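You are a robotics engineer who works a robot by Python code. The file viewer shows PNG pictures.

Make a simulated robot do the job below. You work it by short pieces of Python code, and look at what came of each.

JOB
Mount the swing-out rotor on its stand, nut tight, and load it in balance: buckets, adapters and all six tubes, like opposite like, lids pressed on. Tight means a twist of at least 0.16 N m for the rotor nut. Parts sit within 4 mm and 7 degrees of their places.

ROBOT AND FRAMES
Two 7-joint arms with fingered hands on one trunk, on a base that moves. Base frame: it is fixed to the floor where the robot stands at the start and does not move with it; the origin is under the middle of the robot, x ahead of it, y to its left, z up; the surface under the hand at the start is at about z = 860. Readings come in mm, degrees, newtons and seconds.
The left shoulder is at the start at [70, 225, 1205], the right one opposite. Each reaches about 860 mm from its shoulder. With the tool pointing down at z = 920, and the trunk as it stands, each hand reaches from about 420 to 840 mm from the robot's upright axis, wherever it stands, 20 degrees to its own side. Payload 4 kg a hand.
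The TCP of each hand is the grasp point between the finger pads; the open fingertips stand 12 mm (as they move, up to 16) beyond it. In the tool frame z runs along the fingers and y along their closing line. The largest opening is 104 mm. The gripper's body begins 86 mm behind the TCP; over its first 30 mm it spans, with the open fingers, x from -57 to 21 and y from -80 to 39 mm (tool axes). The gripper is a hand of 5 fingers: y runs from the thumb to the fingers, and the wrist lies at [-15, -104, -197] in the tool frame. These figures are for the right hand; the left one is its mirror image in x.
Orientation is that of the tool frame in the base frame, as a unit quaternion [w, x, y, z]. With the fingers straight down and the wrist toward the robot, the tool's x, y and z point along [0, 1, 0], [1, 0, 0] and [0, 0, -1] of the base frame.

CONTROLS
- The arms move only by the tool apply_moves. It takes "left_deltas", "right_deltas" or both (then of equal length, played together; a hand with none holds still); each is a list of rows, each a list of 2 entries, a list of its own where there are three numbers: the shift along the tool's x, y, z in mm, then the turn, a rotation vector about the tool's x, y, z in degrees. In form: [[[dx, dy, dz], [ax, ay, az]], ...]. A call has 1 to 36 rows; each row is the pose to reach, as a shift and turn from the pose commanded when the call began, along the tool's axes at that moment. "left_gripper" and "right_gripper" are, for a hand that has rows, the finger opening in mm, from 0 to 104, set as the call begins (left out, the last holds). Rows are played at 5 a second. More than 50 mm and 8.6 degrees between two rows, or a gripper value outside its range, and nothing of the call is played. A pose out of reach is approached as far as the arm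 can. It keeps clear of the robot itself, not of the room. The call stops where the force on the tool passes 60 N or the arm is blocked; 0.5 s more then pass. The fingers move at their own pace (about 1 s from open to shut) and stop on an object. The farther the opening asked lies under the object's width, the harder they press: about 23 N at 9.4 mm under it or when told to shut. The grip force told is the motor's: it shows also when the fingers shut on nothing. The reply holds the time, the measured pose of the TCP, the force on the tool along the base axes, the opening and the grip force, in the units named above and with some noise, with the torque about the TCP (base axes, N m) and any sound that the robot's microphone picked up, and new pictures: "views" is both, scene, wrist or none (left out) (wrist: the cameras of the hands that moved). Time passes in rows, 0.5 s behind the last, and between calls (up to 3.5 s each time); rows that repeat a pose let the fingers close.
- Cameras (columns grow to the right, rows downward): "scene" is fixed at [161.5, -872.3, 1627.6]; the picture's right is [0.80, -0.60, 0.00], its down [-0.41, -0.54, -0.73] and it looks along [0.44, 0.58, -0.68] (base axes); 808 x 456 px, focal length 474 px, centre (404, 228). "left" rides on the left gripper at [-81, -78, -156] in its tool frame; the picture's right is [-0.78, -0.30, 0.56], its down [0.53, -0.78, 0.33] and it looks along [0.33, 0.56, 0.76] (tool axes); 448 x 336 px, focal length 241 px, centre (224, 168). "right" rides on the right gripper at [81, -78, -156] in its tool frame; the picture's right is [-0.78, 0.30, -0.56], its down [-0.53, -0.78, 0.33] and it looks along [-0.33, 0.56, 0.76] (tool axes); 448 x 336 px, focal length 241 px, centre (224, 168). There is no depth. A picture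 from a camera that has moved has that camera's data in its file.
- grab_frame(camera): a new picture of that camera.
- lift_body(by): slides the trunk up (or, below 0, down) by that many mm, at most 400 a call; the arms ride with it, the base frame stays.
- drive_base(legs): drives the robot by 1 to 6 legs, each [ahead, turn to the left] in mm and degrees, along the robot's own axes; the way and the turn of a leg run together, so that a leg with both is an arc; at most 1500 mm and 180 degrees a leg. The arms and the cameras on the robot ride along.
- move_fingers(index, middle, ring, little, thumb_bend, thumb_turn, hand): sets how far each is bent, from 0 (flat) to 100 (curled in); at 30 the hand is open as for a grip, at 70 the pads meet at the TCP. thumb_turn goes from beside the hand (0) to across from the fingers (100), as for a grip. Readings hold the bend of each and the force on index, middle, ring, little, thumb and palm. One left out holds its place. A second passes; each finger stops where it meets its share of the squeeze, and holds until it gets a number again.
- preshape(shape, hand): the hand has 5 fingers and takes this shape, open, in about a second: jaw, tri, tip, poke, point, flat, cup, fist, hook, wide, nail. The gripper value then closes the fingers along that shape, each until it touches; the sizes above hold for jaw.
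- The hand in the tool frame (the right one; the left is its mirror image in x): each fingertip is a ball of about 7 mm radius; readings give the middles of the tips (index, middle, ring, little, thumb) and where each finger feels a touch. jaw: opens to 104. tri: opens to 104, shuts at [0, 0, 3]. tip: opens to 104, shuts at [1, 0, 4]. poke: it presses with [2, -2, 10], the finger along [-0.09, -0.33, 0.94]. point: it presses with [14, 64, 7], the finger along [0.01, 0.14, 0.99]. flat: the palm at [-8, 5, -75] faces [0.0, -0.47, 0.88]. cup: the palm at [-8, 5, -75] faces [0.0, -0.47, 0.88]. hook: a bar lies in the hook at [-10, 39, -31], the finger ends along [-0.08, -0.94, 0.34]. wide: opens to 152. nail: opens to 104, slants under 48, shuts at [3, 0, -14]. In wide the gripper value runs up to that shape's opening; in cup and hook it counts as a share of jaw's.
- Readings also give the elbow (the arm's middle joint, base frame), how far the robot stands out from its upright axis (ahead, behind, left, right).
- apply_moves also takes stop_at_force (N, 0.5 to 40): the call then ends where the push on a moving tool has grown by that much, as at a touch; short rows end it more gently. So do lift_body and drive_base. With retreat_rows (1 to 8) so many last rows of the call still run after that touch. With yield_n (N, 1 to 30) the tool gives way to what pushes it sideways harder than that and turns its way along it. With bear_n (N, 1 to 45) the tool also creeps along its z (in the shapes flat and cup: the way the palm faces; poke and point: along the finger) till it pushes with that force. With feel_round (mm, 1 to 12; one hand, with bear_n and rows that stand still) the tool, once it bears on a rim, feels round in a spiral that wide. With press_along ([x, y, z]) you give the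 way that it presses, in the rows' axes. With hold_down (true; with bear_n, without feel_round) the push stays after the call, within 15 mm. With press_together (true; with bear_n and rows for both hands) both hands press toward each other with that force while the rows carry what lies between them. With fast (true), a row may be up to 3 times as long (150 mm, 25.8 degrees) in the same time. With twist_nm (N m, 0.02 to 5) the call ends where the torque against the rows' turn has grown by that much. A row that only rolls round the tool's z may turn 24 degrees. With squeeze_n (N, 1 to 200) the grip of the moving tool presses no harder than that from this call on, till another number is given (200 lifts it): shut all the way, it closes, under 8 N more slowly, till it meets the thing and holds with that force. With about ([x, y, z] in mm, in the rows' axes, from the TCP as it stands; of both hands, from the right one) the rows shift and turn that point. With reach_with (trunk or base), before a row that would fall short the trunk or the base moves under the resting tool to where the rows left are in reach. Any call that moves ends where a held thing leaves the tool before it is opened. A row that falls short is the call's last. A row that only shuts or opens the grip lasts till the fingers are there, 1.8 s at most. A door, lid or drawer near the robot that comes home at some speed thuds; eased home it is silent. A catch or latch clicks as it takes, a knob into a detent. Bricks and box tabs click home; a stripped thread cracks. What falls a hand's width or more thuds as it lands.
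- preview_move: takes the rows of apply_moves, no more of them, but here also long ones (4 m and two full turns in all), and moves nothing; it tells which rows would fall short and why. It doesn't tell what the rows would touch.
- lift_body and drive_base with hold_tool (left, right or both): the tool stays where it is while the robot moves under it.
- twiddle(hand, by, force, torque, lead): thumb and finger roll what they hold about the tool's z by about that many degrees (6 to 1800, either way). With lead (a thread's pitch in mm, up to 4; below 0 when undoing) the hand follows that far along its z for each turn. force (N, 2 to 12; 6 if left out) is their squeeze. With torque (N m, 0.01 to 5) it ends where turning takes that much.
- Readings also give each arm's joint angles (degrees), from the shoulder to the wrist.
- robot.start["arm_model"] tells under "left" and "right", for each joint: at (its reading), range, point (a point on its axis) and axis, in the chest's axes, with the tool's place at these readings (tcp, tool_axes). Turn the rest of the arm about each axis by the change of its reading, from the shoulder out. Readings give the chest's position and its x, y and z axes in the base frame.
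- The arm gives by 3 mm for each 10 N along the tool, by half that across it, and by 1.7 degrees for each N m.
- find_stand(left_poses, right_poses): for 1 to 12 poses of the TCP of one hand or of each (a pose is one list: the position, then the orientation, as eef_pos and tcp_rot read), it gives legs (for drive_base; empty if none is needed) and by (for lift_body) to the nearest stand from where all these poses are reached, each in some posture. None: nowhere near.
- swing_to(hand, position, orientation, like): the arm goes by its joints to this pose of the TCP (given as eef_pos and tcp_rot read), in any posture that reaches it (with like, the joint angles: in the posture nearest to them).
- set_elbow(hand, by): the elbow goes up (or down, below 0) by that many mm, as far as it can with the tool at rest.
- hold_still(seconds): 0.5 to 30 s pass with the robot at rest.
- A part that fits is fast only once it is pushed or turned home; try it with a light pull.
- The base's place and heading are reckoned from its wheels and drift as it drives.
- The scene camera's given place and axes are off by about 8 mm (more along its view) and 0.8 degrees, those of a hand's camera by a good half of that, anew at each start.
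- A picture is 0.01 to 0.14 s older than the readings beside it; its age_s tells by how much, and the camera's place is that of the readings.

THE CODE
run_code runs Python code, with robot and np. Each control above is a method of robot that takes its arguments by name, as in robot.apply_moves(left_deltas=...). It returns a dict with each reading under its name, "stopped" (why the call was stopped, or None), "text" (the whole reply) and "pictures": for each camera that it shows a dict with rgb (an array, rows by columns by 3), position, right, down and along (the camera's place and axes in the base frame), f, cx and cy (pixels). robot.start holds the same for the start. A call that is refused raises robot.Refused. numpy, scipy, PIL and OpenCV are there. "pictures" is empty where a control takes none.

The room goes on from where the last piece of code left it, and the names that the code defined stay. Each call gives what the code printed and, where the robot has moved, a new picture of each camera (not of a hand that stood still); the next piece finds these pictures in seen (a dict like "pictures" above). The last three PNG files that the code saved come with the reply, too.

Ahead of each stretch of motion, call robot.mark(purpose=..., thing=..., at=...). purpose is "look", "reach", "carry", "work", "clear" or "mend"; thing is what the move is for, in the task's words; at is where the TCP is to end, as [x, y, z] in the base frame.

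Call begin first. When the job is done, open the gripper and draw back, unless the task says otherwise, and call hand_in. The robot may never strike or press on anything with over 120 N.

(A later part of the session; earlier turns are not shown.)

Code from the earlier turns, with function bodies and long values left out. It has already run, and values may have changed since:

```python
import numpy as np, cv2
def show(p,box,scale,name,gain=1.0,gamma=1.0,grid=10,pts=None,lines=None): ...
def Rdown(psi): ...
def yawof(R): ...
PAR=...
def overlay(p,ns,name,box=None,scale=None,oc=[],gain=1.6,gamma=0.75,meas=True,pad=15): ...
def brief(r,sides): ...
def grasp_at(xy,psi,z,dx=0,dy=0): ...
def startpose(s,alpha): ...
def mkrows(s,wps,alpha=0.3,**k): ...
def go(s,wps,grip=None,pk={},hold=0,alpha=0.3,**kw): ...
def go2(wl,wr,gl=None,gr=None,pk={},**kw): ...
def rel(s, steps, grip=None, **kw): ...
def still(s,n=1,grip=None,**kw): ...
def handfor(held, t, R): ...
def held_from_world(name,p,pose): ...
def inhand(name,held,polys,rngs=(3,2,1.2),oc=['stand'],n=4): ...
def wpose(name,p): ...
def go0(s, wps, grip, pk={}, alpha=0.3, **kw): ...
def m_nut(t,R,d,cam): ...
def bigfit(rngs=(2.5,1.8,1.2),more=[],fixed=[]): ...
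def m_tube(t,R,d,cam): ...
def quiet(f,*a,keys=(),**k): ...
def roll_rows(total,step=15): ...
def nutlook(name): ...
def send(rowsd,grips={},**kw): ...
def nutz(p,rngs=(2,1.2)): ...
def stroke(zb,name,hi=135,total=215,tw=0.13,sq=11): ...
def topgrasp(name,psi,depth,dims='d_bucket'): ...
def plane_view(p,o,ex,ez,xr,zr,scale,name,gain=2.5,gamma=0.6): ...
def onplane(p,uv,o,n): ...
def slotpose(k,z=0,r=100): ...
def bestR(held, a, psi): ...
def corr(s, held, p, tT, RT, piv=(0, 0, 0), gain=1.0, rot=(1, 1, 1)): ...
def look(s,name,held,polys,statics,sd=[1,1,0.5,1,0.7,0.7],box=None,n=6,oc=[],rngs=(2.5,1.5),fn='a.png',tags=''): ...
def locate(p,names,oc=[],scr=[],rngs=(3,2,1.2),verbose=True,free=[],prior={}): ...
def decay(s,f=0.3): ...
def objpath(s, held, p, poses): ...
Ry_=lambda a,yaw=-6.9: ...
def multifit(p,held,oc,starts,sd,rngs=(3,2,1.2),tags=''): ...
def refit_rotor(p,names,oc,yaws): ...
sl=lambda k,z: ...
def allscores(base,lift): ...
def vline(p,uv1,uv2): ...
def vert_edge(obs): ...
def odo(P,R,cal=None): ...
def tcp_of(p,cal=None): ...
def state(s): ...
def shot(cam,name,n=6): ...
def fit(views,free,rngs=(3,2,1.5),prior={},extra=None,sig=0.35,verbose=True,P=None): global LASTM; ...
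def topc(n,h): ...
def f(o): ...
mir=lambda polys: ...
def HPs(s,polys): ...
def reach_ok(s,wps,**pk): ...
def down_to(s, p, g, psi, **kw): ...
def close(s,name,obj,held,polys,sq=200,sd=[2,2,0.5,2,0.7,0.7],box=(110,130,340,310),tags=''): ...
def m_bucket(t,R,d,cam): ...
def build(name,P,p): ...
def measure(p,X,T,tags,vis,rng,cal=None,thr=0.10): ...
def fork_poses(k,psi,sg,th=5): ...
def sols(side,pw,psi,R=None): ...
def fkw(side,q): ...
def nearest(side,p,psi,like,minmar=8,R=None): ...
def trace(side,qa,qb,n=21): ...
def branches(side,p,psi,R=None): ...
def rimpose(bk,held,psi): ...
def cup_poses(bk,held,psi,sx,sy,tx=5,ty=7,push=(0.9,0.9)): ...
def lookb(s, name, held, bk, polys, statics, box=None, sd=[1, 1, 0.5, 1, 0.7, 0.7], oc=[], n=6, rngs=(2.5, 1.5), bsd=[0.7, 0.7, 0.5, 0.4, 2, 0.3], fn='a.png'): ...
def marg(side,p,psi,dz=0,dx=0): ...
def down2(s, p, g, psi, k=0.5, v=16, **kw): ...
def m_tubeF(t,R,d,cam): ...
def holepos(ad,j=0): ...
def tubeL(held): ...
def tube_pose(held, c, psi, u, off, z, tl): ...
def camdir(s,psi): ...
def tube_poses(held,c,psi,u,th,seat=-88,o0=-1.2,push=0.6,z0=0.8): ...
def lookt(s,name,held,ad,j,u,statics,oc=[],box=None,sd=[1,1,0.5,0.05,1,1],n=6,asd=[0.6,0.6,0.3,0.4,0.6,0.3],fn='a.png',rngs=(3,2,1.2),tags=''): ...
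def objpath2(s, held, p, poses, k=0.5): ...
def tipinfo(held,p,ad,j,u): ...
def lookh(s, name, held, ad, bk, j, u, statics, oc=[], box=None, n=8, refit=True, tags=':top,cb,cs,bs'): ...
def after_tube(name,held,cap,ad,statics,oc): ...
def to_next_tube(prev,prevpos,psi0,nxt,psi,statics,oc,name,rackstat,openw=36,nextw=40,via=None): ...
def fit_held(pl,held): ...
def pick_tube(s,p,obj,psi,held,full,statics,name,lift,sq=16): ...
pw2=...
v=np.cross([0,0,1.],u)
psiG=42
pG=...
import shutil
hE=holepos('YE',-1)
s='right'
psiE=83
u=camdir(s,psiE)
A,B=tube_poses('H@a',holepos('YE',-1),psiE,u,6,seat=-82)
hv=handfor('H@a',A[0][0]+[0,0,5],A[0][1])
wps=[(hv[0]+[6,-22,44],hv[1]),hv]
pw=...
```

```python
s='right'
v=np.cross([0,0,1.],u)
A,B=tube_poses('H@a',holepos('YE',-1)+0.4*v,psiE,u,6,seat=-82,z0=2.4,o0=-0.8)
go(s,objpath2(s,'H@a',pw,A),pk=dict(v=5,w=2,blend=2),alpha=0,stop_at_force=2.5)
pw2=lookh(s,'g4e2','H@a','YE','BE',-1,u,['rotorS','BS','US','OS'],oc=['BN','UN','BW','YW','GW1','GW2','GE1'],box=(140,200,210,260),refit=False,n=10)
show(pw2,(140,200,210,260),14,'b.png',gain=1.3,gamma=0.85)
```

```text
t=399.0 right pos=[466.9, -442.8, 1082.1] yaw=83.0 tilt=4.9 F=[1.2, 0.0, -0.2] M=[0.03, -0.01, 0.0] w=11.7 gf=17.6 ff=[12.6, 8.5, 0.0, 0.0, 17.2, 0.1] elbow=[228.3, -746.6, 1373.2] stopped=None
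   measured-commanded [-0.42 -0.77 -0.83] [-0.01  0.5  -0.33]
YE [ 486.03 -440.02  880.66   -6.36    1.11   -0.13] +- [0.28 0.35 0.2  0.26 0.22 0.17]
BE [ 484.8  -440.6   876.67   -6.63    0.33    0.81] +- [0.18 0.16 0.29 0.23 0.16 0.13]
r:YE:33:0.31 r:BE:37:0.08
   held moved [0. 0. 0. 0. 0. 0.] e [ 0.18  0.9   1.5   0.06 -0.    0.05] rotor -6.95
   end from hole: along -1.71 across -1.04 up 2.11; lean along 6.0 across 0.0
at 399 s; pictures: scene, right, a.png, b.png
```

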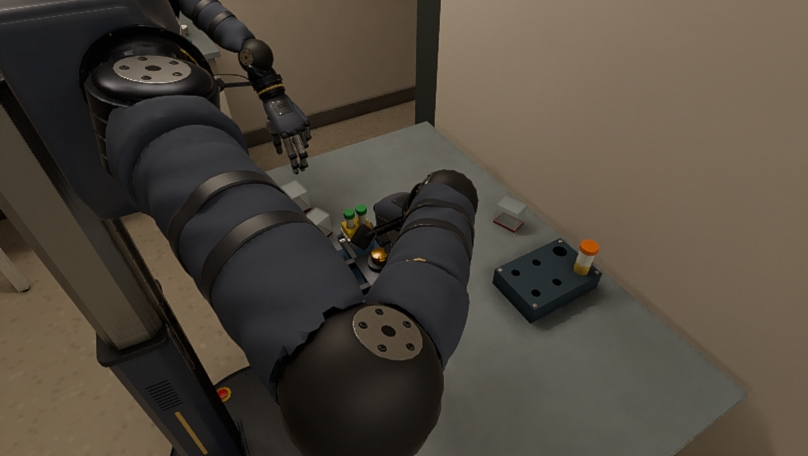

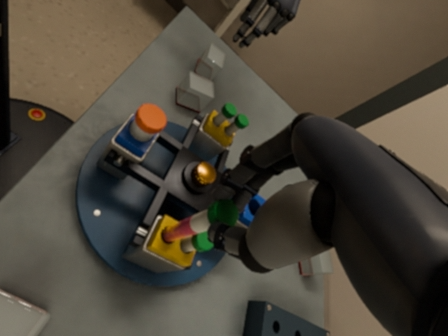

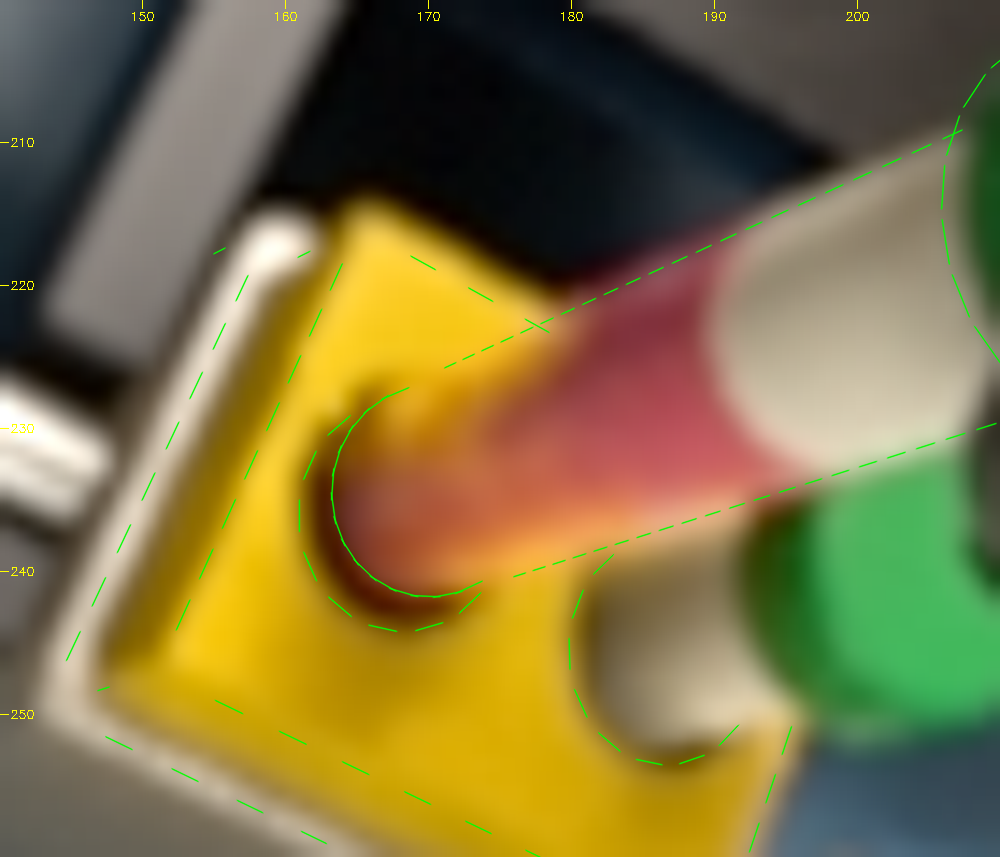

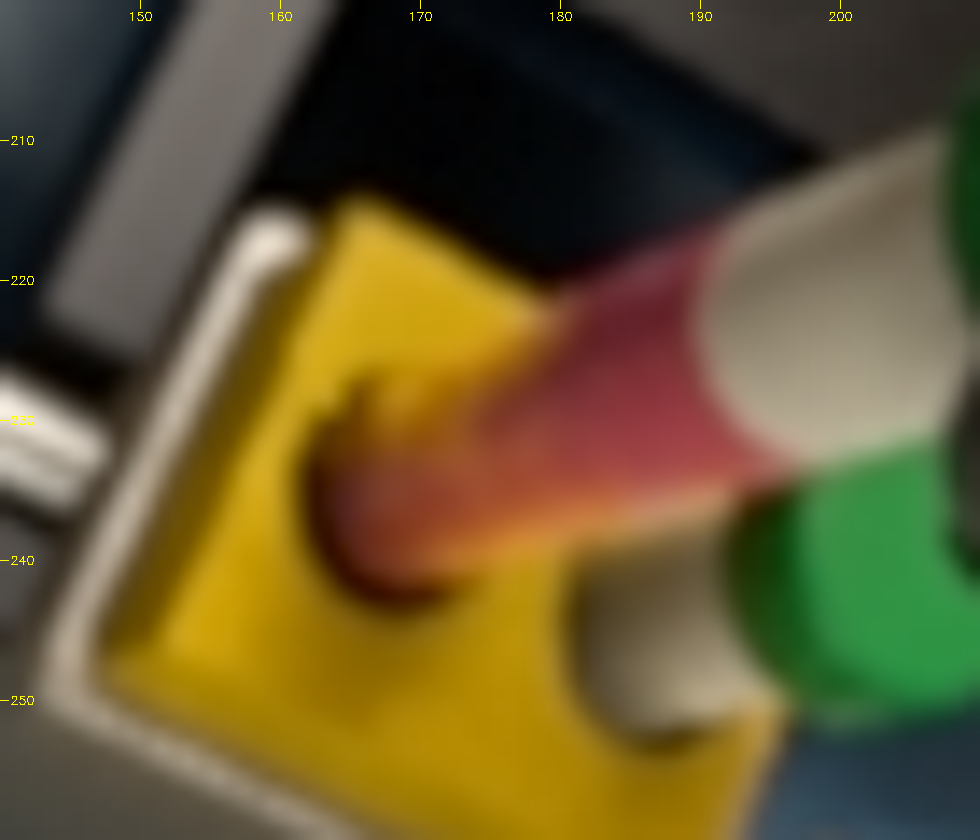

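```python
s='right'
A,B=tube_poses('H@a',holepos('YE',-1)+0.1*v,psiE,u,6,seat=-82,o0=-0.6,push=0.4,z0=1.5)
r=go(s,objpath(s,'H@a',pw2,A[1:]+B),pk=dict(v=4.5,w=1.5,blend=0.5),alpha=0,stop_at_force=2.5)
pw3=after_tube('g4e3','H@a','G@a','YE',['rotorS','BE','BS','US'],['BN','UN','BW','YW','OS','GW1','GW2','GE1'])
```

```text
t=404.1 right pos=[476.2, -435.3, 1002.2] yaw=83.2 tilt=1.6 F=[0.1, -0.4, 1.2] M=[-0.06, -0.02, -0.01] w=10.5 gf=18.2 ff=[10.9, 5.6, 0.1, 0.1, 17.3, 0.0] elbow=[291.4, -736.7, 1344.8] stopped=stopped in row 23 (right hand): the force on the tool changed by as much as was asked; the commanded pose now lies on the row's line, as far along as the tool got
   > stopped in row 23 (right hand): the force on the tool changed by as much as was asked; the commanded pose now lies on the row's line, as far along as the tool got
G@a [ -2.05   0.15   2.61 -42.02  -2.19  -1.28] +- [0.29 0.29 0.57 0.05 0.73 0.78]
r:G@a:34:0.15
(array([ 473.35, -438.38, 1006.08]), array([41.26, -0.91, -0.23])) -6.968045331555549
at 404 s; pictures: scene, right, a.png
```

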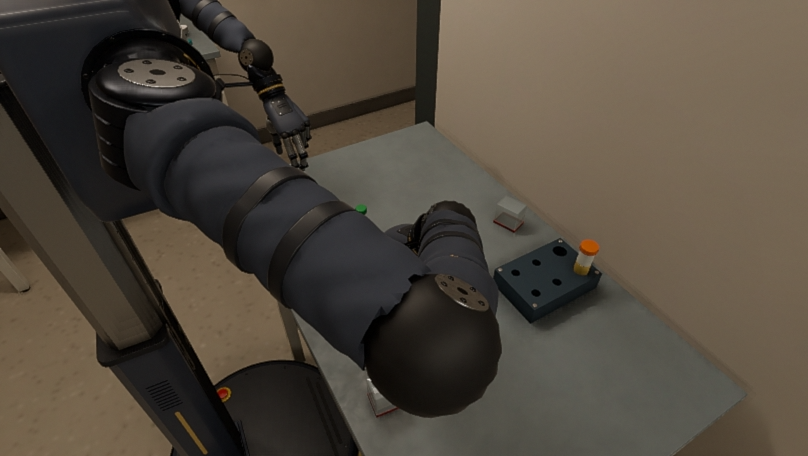

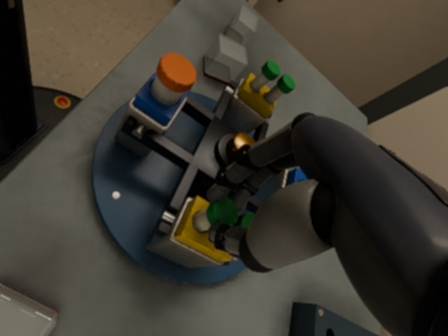

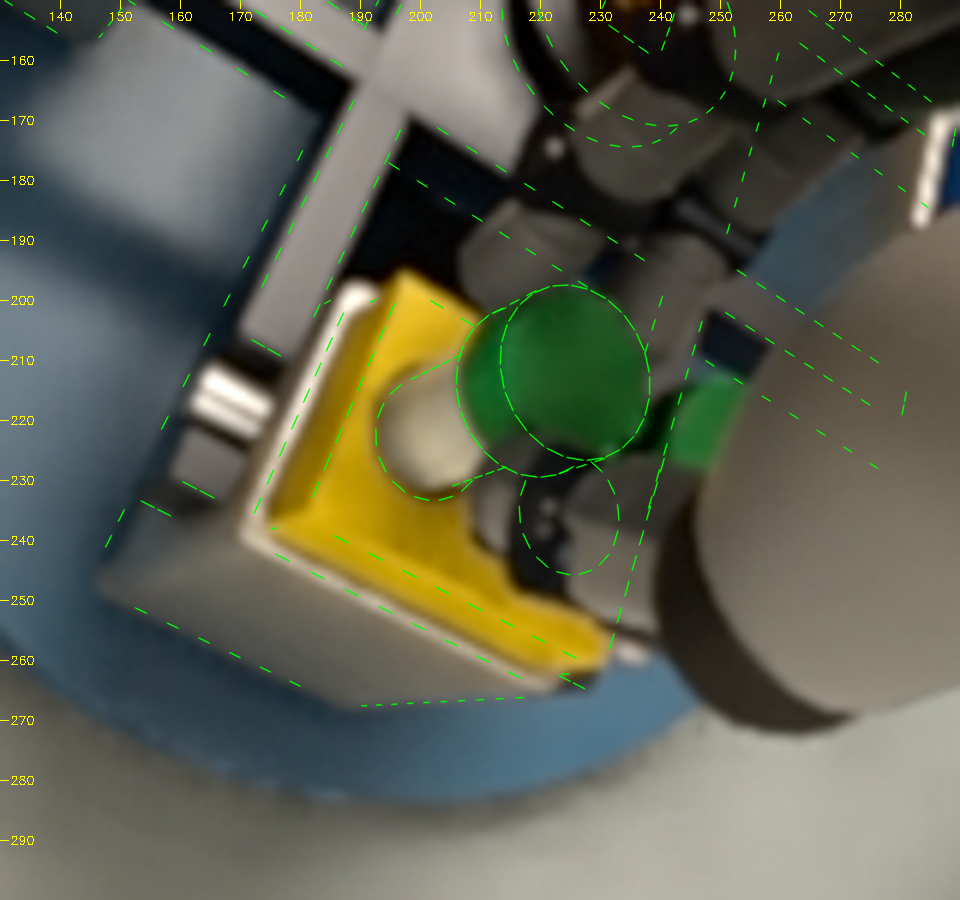

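```python
s='right'
psiO=20
pG=to_next_tube('GE2',(473.2,-438.8,1006.5),83,'O2',psiO,['rotorS','BE','YE','BS','US','GE1'],['BN','UN','BW','YW','OS','GW1','GW2'],'o2a',['O2'],via=((660,-505,1046),50),nextw=54)
shutil.copy('a.png','c.png')
hN=holepos('UN',0); print(hN)
if pG is not None:
    pl=pick_tube(s,pG,'O2',psiO,'O@a','P@a',['O2'],'o2',(lambda P:(P+[-16,14,118],Rdown(20)),hN+[0,0,31]),sq=18)
    if pl is not None: fit_held(pl,'P@a')
```

```text
t=406.4 right pos=[475.1, -437.6, 1045.9] yaw=83.2 tilt=0.2 F=[0.7, -0.4, -0.7] M=[-0.02, 0.0, -0.01] w=35.0 gf=0.0 ff=[0.1, 0.1, 0.0, 0.1, 0.0, 0.0] elbow=[272.6, -743.4, 1362.1] stopped=None
   measured-commanded [-1.65 -0.84  2.25] [-0.22  0.18  0.22]
GE2 [ 473.15 -438.59 1005.91    0.      0.65    0.08] +- [0.34 0.27 0.81 0.1  0.46 0.59]
r:GE2:51:0.17
[ 498.8  -341.3   922.9    -6.94    0.      0.  ]
t=409.1 right pos=[838.9, -568.6, 1027.6] yaw=20.1 tilt=0.2 F=[0.4, 0.4, 0.2] M=[0.03, 0.02, -0.01] w=53.3 gf=0.0 ff=[0.0, 0.0, 0.0, 0.1, 0.1, 0.0] elbow=[454.0, -636.5, 1332.0] stopped=None
   measured-commanded [ 0.56 -0.19  2.94] [ 0.   -0.16  0.13]
e_o2a [-0.6  -0.63 -0.12  0.06 -0.03  0.  ] +- [0.3  0.19 0.61 0.1  0.1  0.1 ]
r:O2:59:0.19
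[79.3, 36.0, -102.9, 53.4, 108.1, -33.6, -21.4] [186.4, -181.5, 1387.3]
[ 598.41 -352.8   967.89]
t=411.8 right pos=[837.4, -569.9, 973.9] yaw=20.2 tilt=0.4 F=[0.0, 0.0, -0.2] M=[-0.02, 0.0, 0.0] w=53.3 gf=0.1 ff=[0.1, 0.0, 0.1, 0.0, 0.0, 0.0] elbow=[458.8, -622.5, 1295.1] stopped=None
   measured-commanded [-0.45 -2.09  1.44] [-0.01 -0.32  0.13]
   off before closing [-0.02  1.29 -0.45]
t=413.7 right pos=[837.8, -569.5, 974.1] yaw=20.2 tilt=0.3 F=[0.2, -0.5, 0.0] M=[0.04, -0.01, -0.01] w=22.9 gf=15.6 ff=[9.3, 6.4, 0.1, 0.0, 14.8, 0.0] elbow=[461.1, -620.1, 1295.4] stopped=None
   measured-commanded [-0.02 -1.66  1.59] [ 0.03 -0.3   0.14]
[[7.4, 13.4, 4.7], [-7.3, 14.5, 3.5], None, None, [-2.0, -18.7, 2.9]]
[ -0.45   0.98   1.96 -20.14  -0.1   -0.81]
t=415.8 right pos=[821.6, -555.4, 1091.4] yaw=20.2 tilt=0.4 F=[0.2, 0.0, -0.2] M=[-0.02, -0.01, -0.01] w=22.7 gf=15.9 ff=[9.0, 6.3, 0.0, 0.0, 14.9, 0.0] elbow=[436.9, -665.4, 1383.4] stopped=None
   measured-commanded [-0.97 -1.08  0.69] [-0.11 -0.28  0.13]
[[6.8, 12.7, 5.0], [-7.2, 14.4, 4.2], None, None, [-1.4, -19.0, 3.9]]
P@a [ -2.18   0.07   1.94 -20.14  -1.    -0.32] +- [0.22 0.2  0.4  0.05 0.08 0.11]
r:P@a:84:0.07
at 416 s; pictures: scene, right, b.png, c.png, a.png
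```

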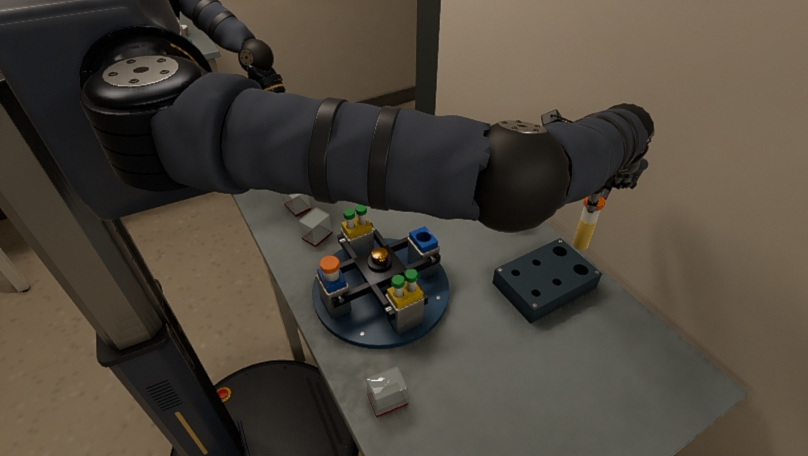

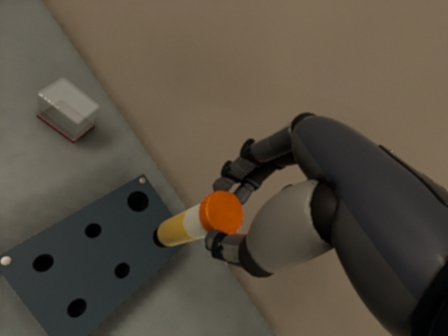

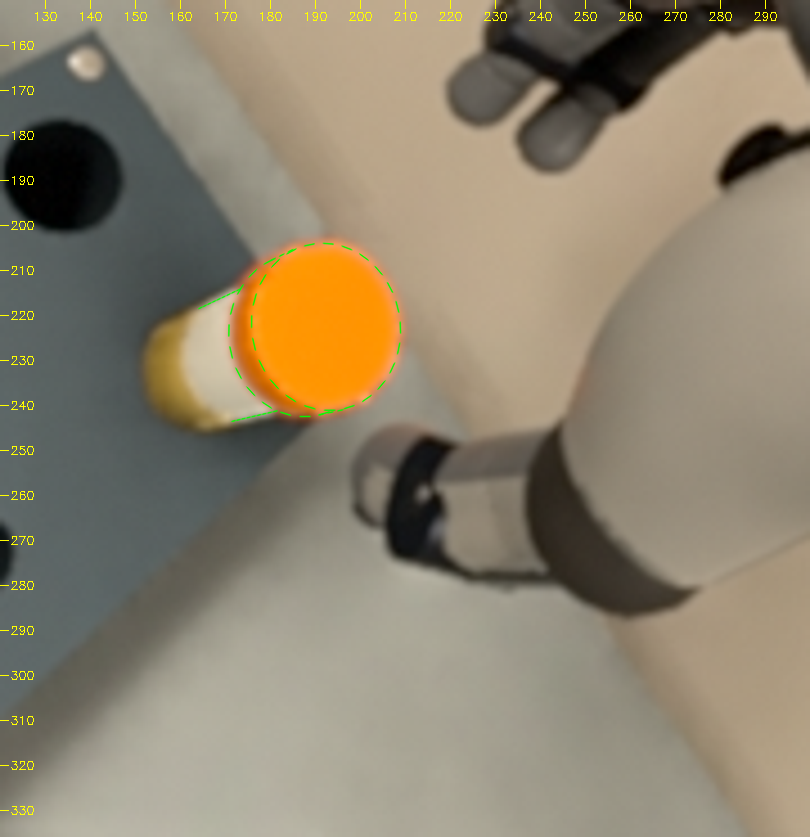

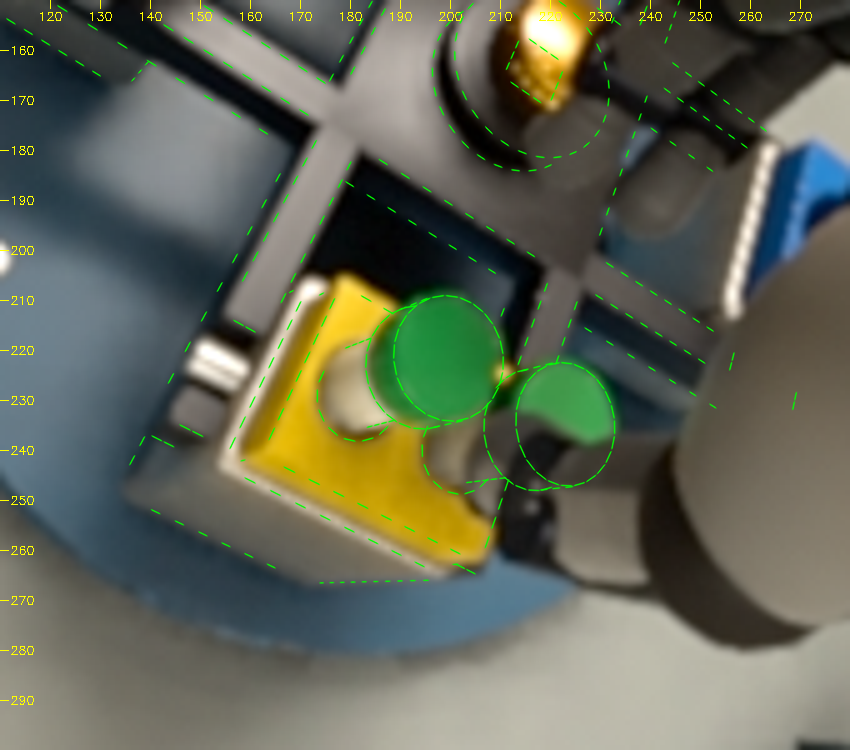

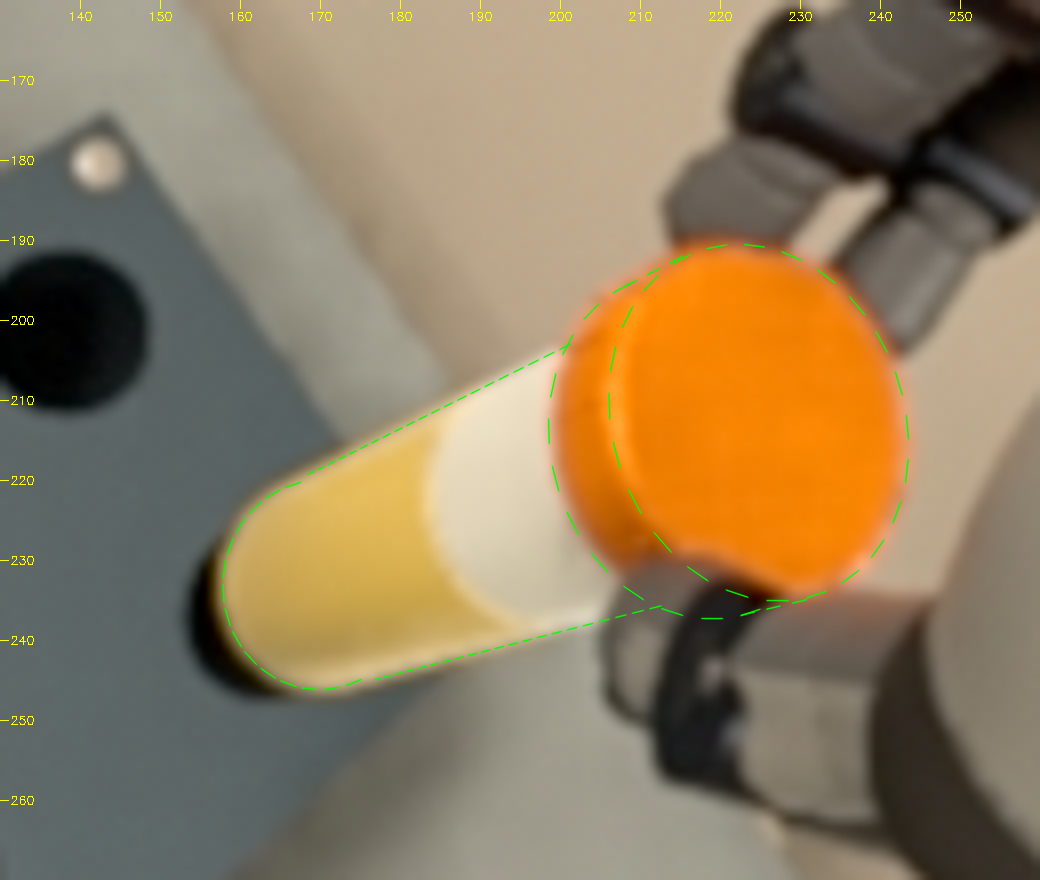

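```python
s='right'
psiN=35; u=camdir(s,psiN)
A,B=tube_poses('P@a',holepos('UN',0),psiN,u,5.5,seat=-82)
hv=handfor('P@a',A[0][0]+[0,0,5],A[0][1]); print(hv[0],yawof(hv[1]))
wps=[(hv[0]+[30,-26,10],hv[1]),hv]
if reach_ok(s,wps+[handfor('P@a',*B[-1])],w=8.4,v=48):
    go(s,wps,pk=dict(blend=30))
    pw=lookh(s,'o2n','P@a','UN','BN',0,u,['rotorS'],oc=['BS','US','OS','BW','YW','GW1','GW2','GE1','GE2','BE','YE'],box=(110,175,250,285),refit=False)
    fit([(pw,['P@a'],['UN'])],['P@a'],prior={'P@a':(None,np.array([0.4,0.4,0.2,0.05,0.5,0.5]))},rngs=(2,1.5,1.2)); tipinfo('P@a',pw,'UN',0,u)
    overlay(pw,['P@a','UN'],'b.png',box=(130,190,230,265),scale=10)
```

```text
[ 591.04 -349.78 1088.59] 35.131880038123334
t=418.2 right pos=[593.5, -351.1, 1090.9] yaw=35.0 tilt=4.8 F=[0.3, -0.2, -0.3] M=[0.01, 0.04, 0.0] w=22.1 gf=18.3 ff=[10.8, 7.9, 0.0, 0.0, 17.9, 0.0] elbow=[388.7, -694.2, 1369.9] stopped=None
   measured-commanded [ 0.16 -2.7   2.25] [-0.06  0.   -0.14]
UN [ 598.05 -351.93  880.46   83.05    0.18   -0.21] +- [0.35 0.27 0.2  0.25 0.21 0.17]
BN [ 598.14 -352.5   876.31   83.29    0.43   -0.08] +- [0.21 0.17 0.29 0.24 0.18 0.15]
r:UN:40:0.18 r:BN:46:0.13
   held moved [0. 0. 0. 0. 0. 0.] e [ 0.29 -0.59 -0.2   0.07  0.06  0.13] rotor -6.79
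   end from hole: along -2.54 across 3.05 up 13.31; lean along 5.3 across 0.0
P@a [ -1.87   0.34   2.04 -20.14  -1.87  -0.57] +- [0.13 0.11 0.18 0.05 0.08 0.09]
r:P@a:78:0.16
   end from hole: along -3.72 across 3.94 up 13.54; lean along 5.9 across -0.7
at 418 s; pictures: scene, right, a.png, b.png
```

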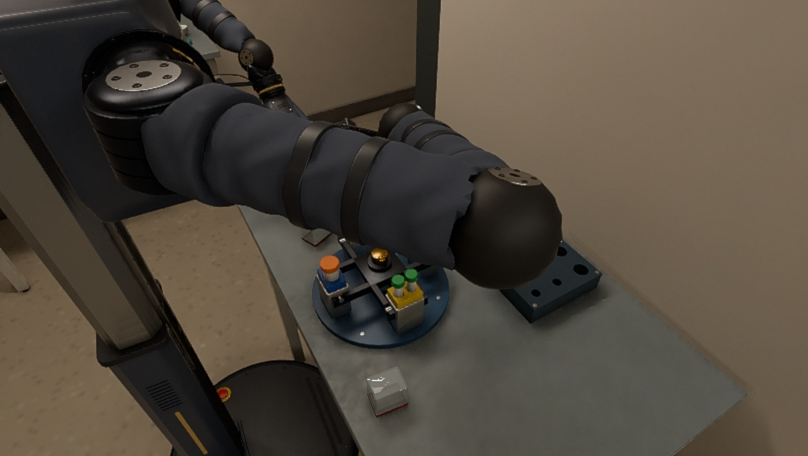

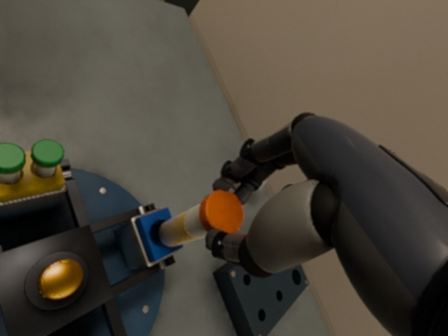

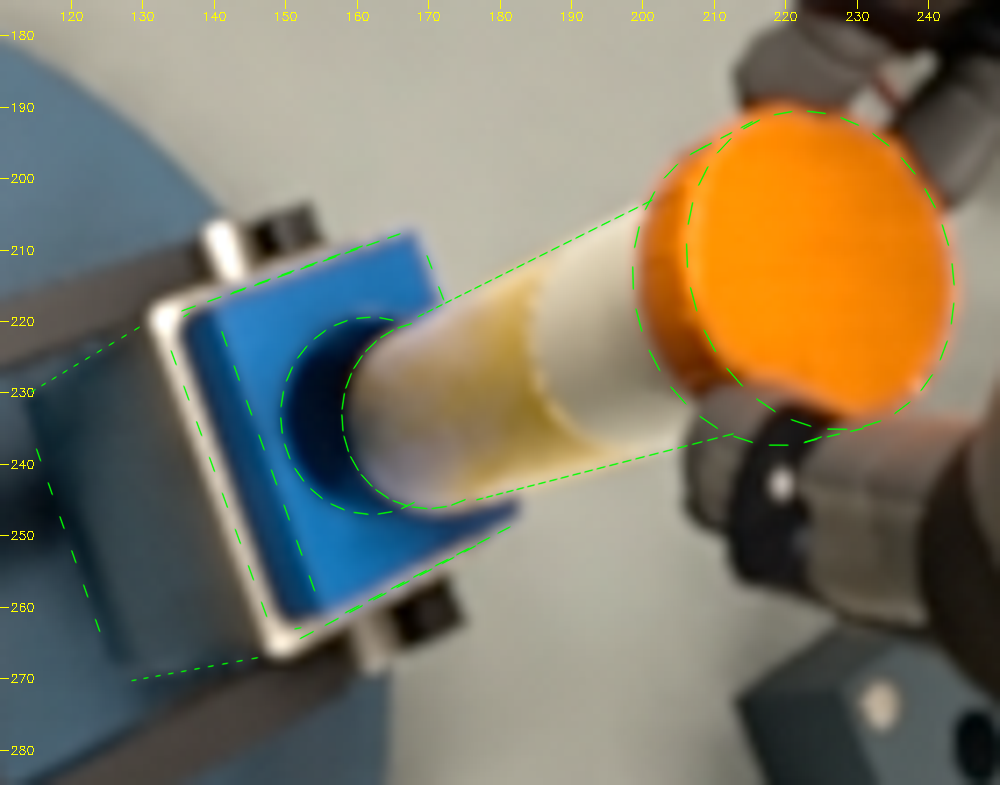

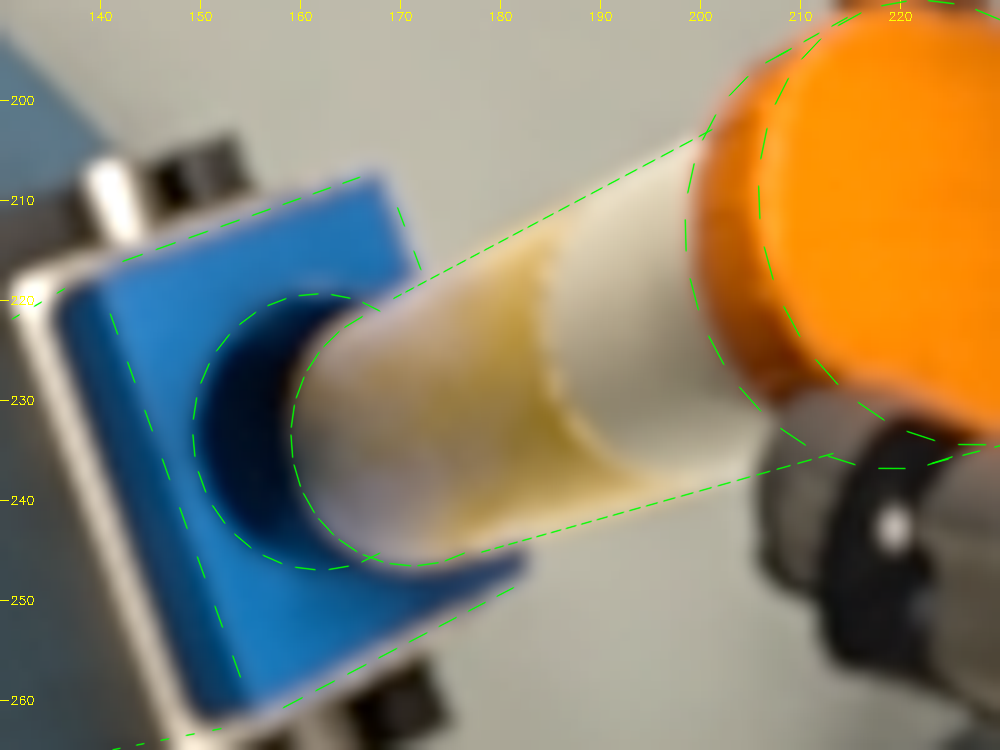

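```python
s='right'
PAR['P@a'][4:]=[-1.6,-0.5]
A,B=tube_poses('P@a',holepos('UN',0),psiN,u,5.5,seat=-82,z0=2.8,o0=-1.0)
go(s,objpath2(s,'P@a',pw,A),pk=dict(v=5,w=2,blend=2),alpha=0,stop_at_force=2.5)
pw2=lookh(s,'o2n2','P@a','UN','BN',0,u,['rotorS'],oc=['BS','US','OS','BW','YW','GW1','GW2','GE1','GE2','BE','YE'],box=(130,200,210,270),refit=False,n=10)
show(pw2,(130,200,210,270),12,'b.png',gain=1.6,gamma=0.75)
```

```text
t=420.2 right pos=[591.7, -346.6, 1081.6] yaw=35.0 tilt=4.6 F=[0.6, -0.7, -0.6] M=[-0.05, 0.03, -0.03] w=20.9 gf=18.3 ff=[11.0, 7.9, 0.0, 0.0, 18.3, 0.0] elbow=[392.1, -694.5, 1370.1] stopped=None
   measured-commanded [-1.01  0.32  2.97] [ 0.11 -0.04 -0.17]
UN [ 597.95 -351.85  880.4    83.07    0.13   -0.22] +- [0.35 0.27 0.19 0.26 0.22 0.17]
BN [ 598.18 -352.68  876.34   83.28    0.43    0.02] +- [0.23 0.17 0.29 0.25 0.19 0.15]
r:UN:37:0.33 r:BN:42:0.22
   held moved [0. 0. 0. 0. 0. 0.] e [-0.13 -0.93  0.12  0.03  0.07  0.06] rotor -6.87
   end from hole: along 0.53 across -1.21 up 5.02; lean along 5.5 across 0.1
at 420 s; pictures: scene, right, a.png, b.png
```

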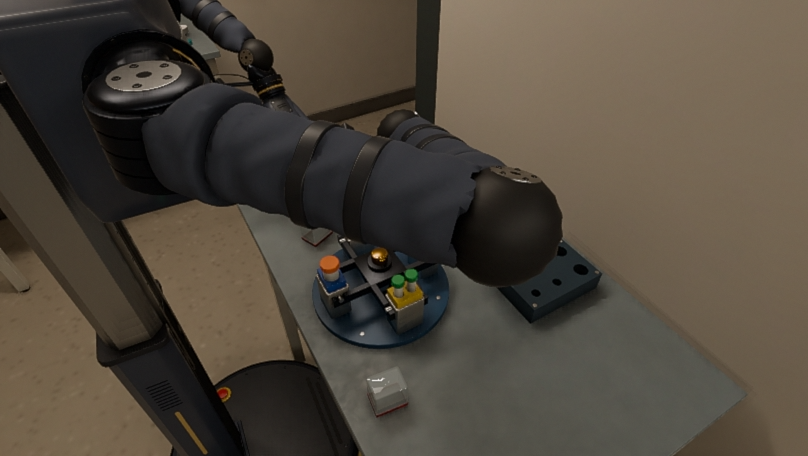

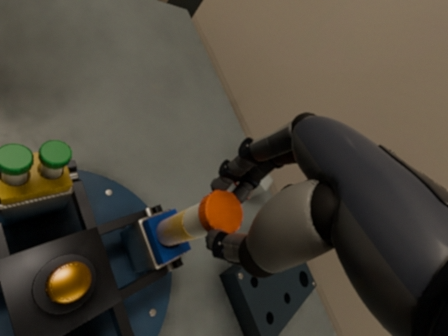

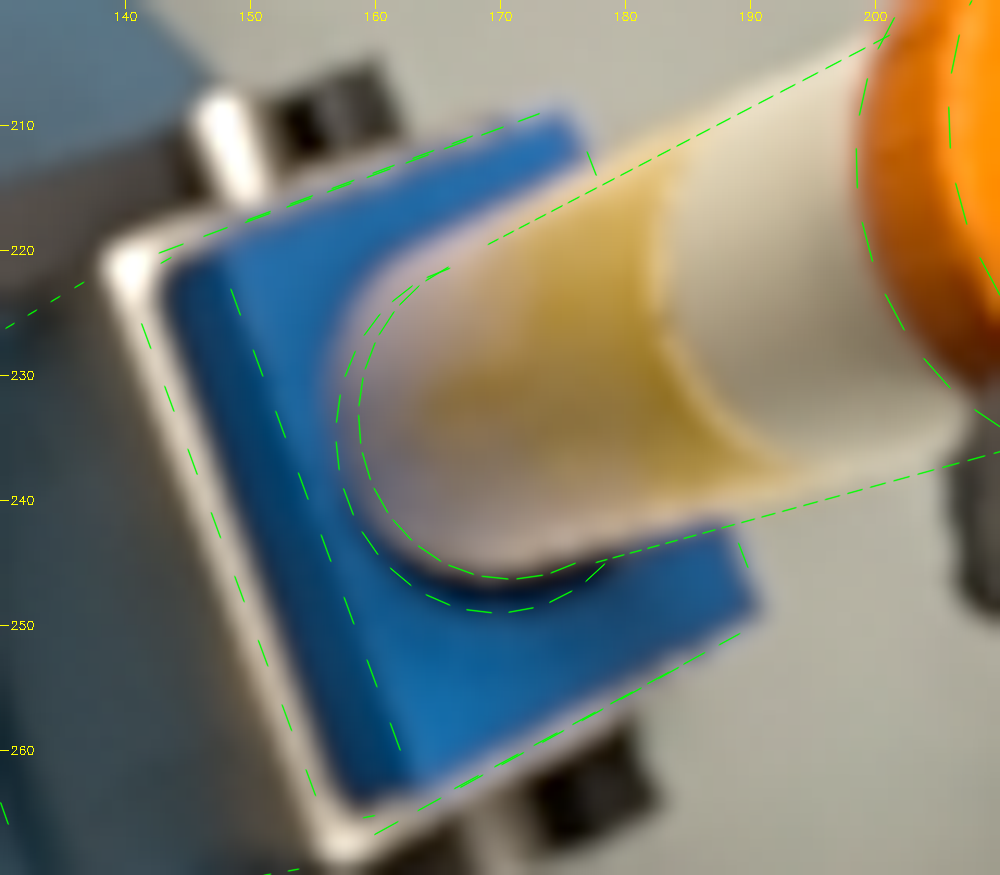

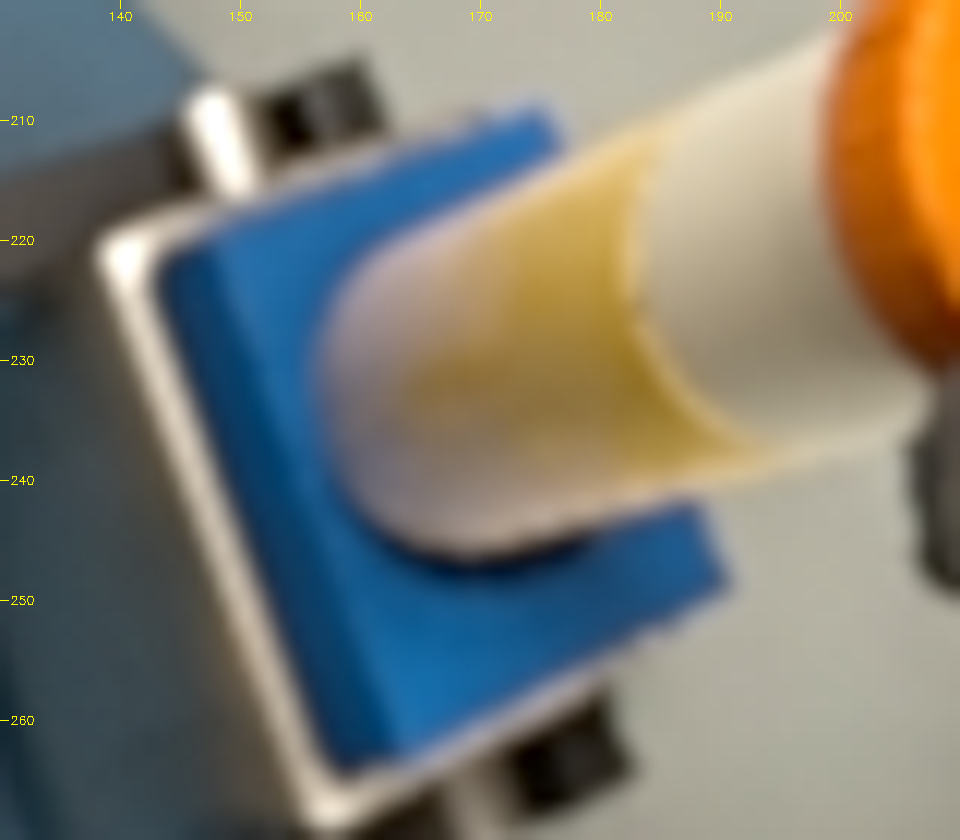

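```python
s='right'
h0=PAR['P@a'].copy()
multifit(pw2,'P@a',['UN'],[h0+[0,0,0,0,a,b] for a in (0,1.5) for b in (0,1.5)],[1,1,0.3,0.05,2,2],rngs=(2.5,2,1.2)); tipinfo('P@a',pw2,'UN',0,u)
overlay(pw2,['P@a','UN'],'c.png',box=(140,185,250,265),scale=8)
A,B=tube_poses('P@a',holepos('UN',0),psiN,u,5.0,seat=-82,z0=2.8,o0=-1.0)
go(s,objpath(s,'P@a',pw2,[tube_pose('P@a',holepos('UN',0),psiN,u,-1.0,3.0,4.8)]),pk=dict(v=4,w=2,blend=2),alpha=0,stop_at_force=2.5)
pw2=lookh(s,'o2n3','P@a','UN','BN',0,u,['rotorS'],oc=['BS','US','OS','BW','YW','GW1','GW2','GE1','GE2','BE','YE'],box=(130,200,210,270),refit=False,n=10)
show(pw2,(130,200,210,270),12,'b.png',gain=1.6,gamma=0.75)
```

```text
P@a (np.float64(59.49058640903766), array([ -1.99,   0.81,   2.15, -20.14,  -0.5 ,  -0.05]), 84)
   end from hole: along 2.69 across -3.00 up 4.96; lean along 4.6 across 0.9
t=421.5 right pos=[594.7, -350.0, 1080.5] yaw=35.5 tilt=4.4 F=[0.0, -0.1, 0.0] M=[0.02, 0.01, 0.0] w=22.1 gf=18.4 ff=[12.3, 8.1, 0.1, 0.0, 18.3, 0.0] elbow=[394.1, -690.3, 1373.8] stopped=None
   measured-commanded [-0.72 -0.73  2.62] [0.01 0.13 0.26]
UN [ 597.96 -351.95  880.34   83.22    0.23   -0.25] +- [0.35 0.27 0.19 0.25 0.21 0.17]
BN [ 598.12 -352.83  876.4    83.21    0.46    0.13] +- [0.21 0.16 0.28 0.24 0.18 0.15]
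r:UN:39:0.31 r:BN:43:0.17
   held moved [0. 0. 0. 0. 0. 0.] e [ 0.66  0.41 -0.5   0.09  0.03  0.02] rotor -6.84
   end from hole: along -1.59 across -0.55 up 2.08; lean along 4.7 across -0.0
at 422 s; pictures: scene, right, c.png, a.png, b.png
```

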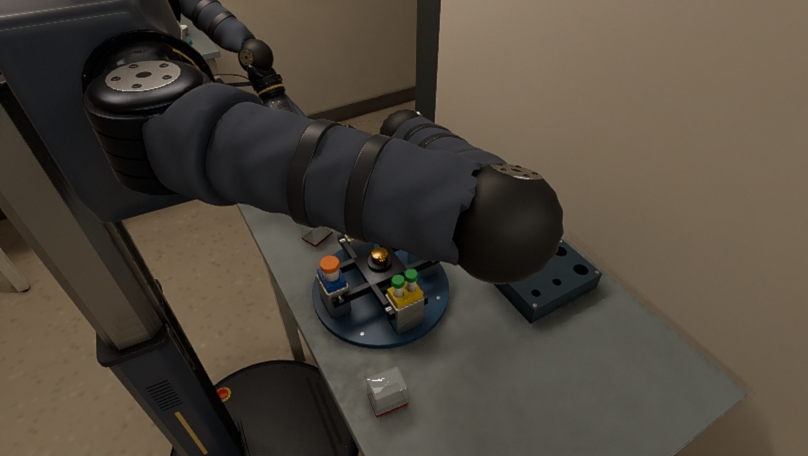

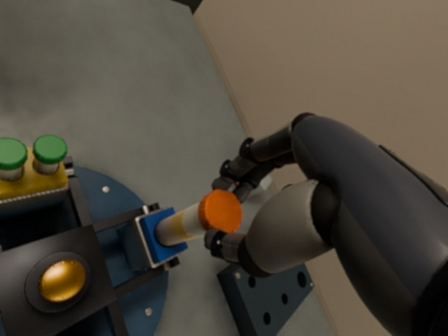

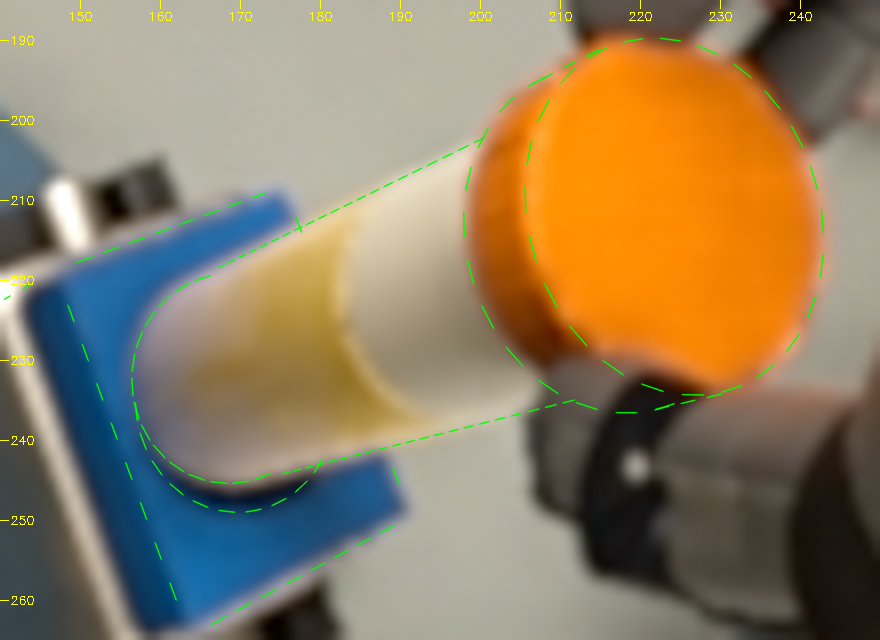

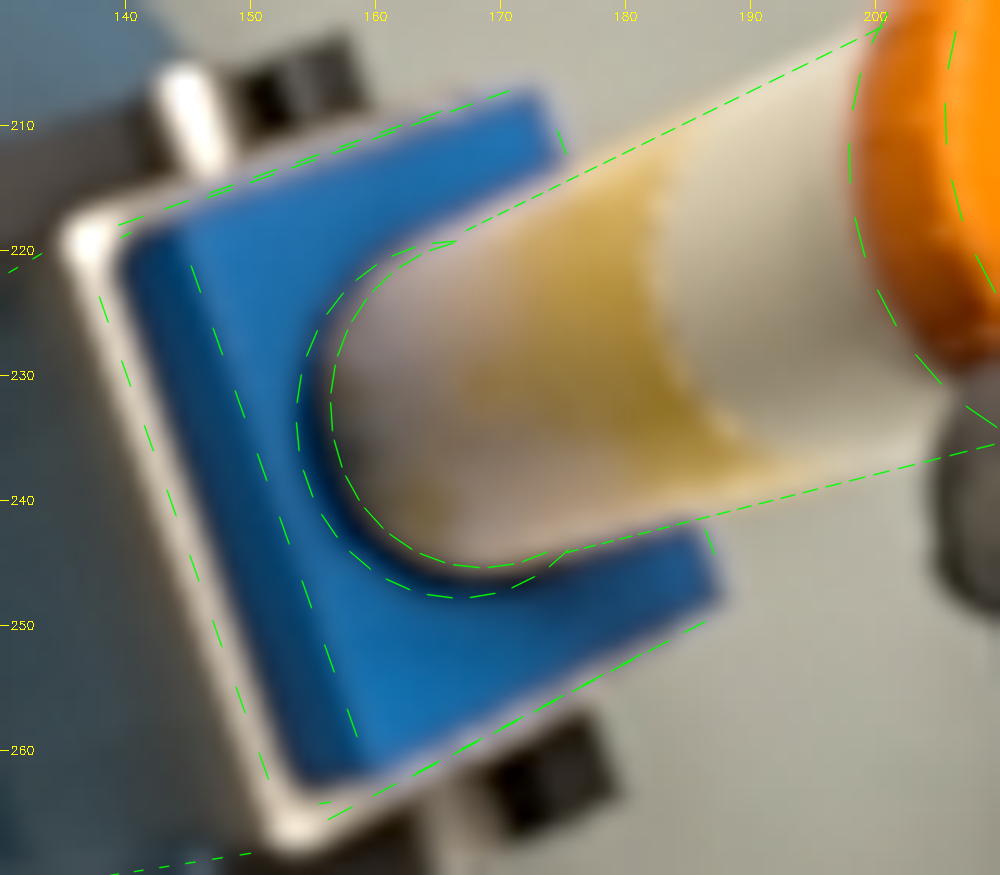

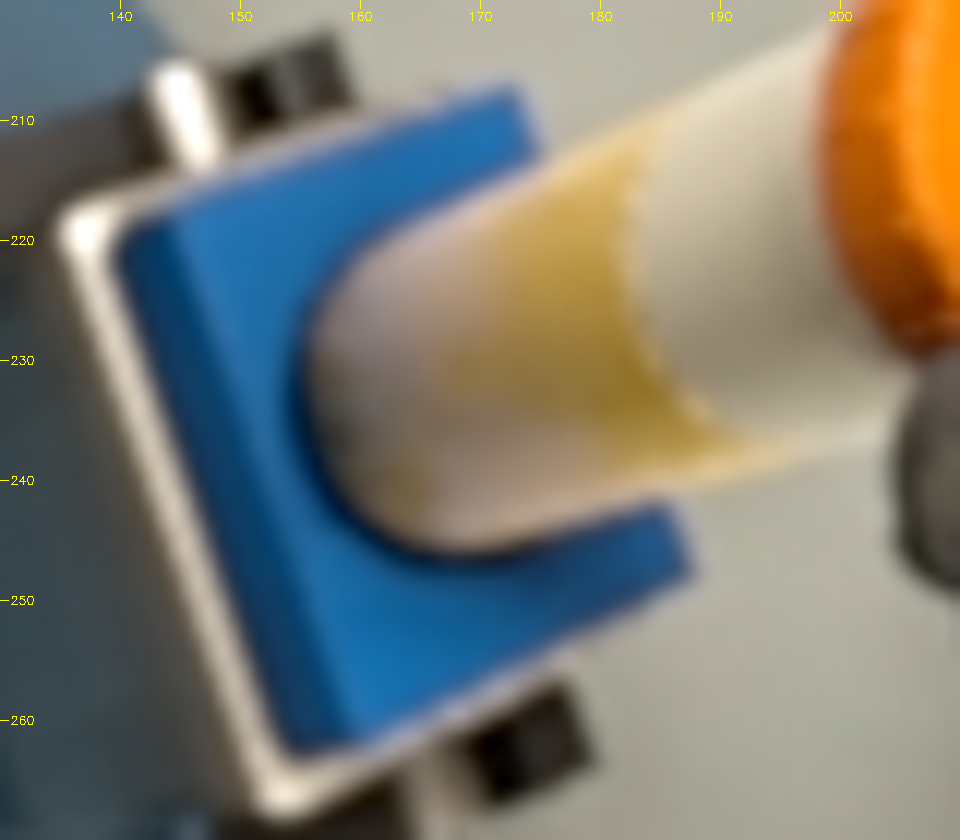

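```python
s='right'
A,B=tube_poses('P@a',holepos('UN',0),psiN,u,4.7,seat=-82,o0=-1.2,push=0.1,z0=1.2)
r=go(s,objpath(s,'P@a',pw2,A[1:]+B),pk=dict(v=4.5,w=1.5,blend=0.5),alpha=0,stop_at_force=2.5)
pw3=after_tube('o2n4','P@a','O@a','UN',['rotorS','BN'],['BS','US','OS','BW','YW','GW1','GW2','GE1','GE2','BE','YE'])
```

```text
t=426.5 right pos=[603.5, -351.8, 998.8] yaw=34.8 tilt=0.1 F=[-0.5, 0.2, -0.2] M=[-0.01, 0.01, 0.04] w=22.2 gf=18.3 ff=[12.4, 8.2, 0.0, 0.1, 18.3, 0.0] elbow=[407.7, -680.9, 1330.4] stopped=stopped in row 22 (right hand): the force on the tool changed by as much as was asked; the commanded pose now lies on the row's line, as far along as the tool got
   > stopped in row 22 (right hand): the force on the tool changed by as much as was asked; the commanded pose now lies on the row's line, as far along as the tool got
O@a [ -1.76   1.01   1.55 -20.14  -1.81   0.62] +- [0.26 0.24 0.5  0.05 0.65 0.62]
r:O@a:36:0.19
(array([ 598.82, -352.36, 1001.2 ]), array([14.69, -1.58,  0.61])) -6.97311064625116
at 426 s; pictures: scene, right, a.png
```

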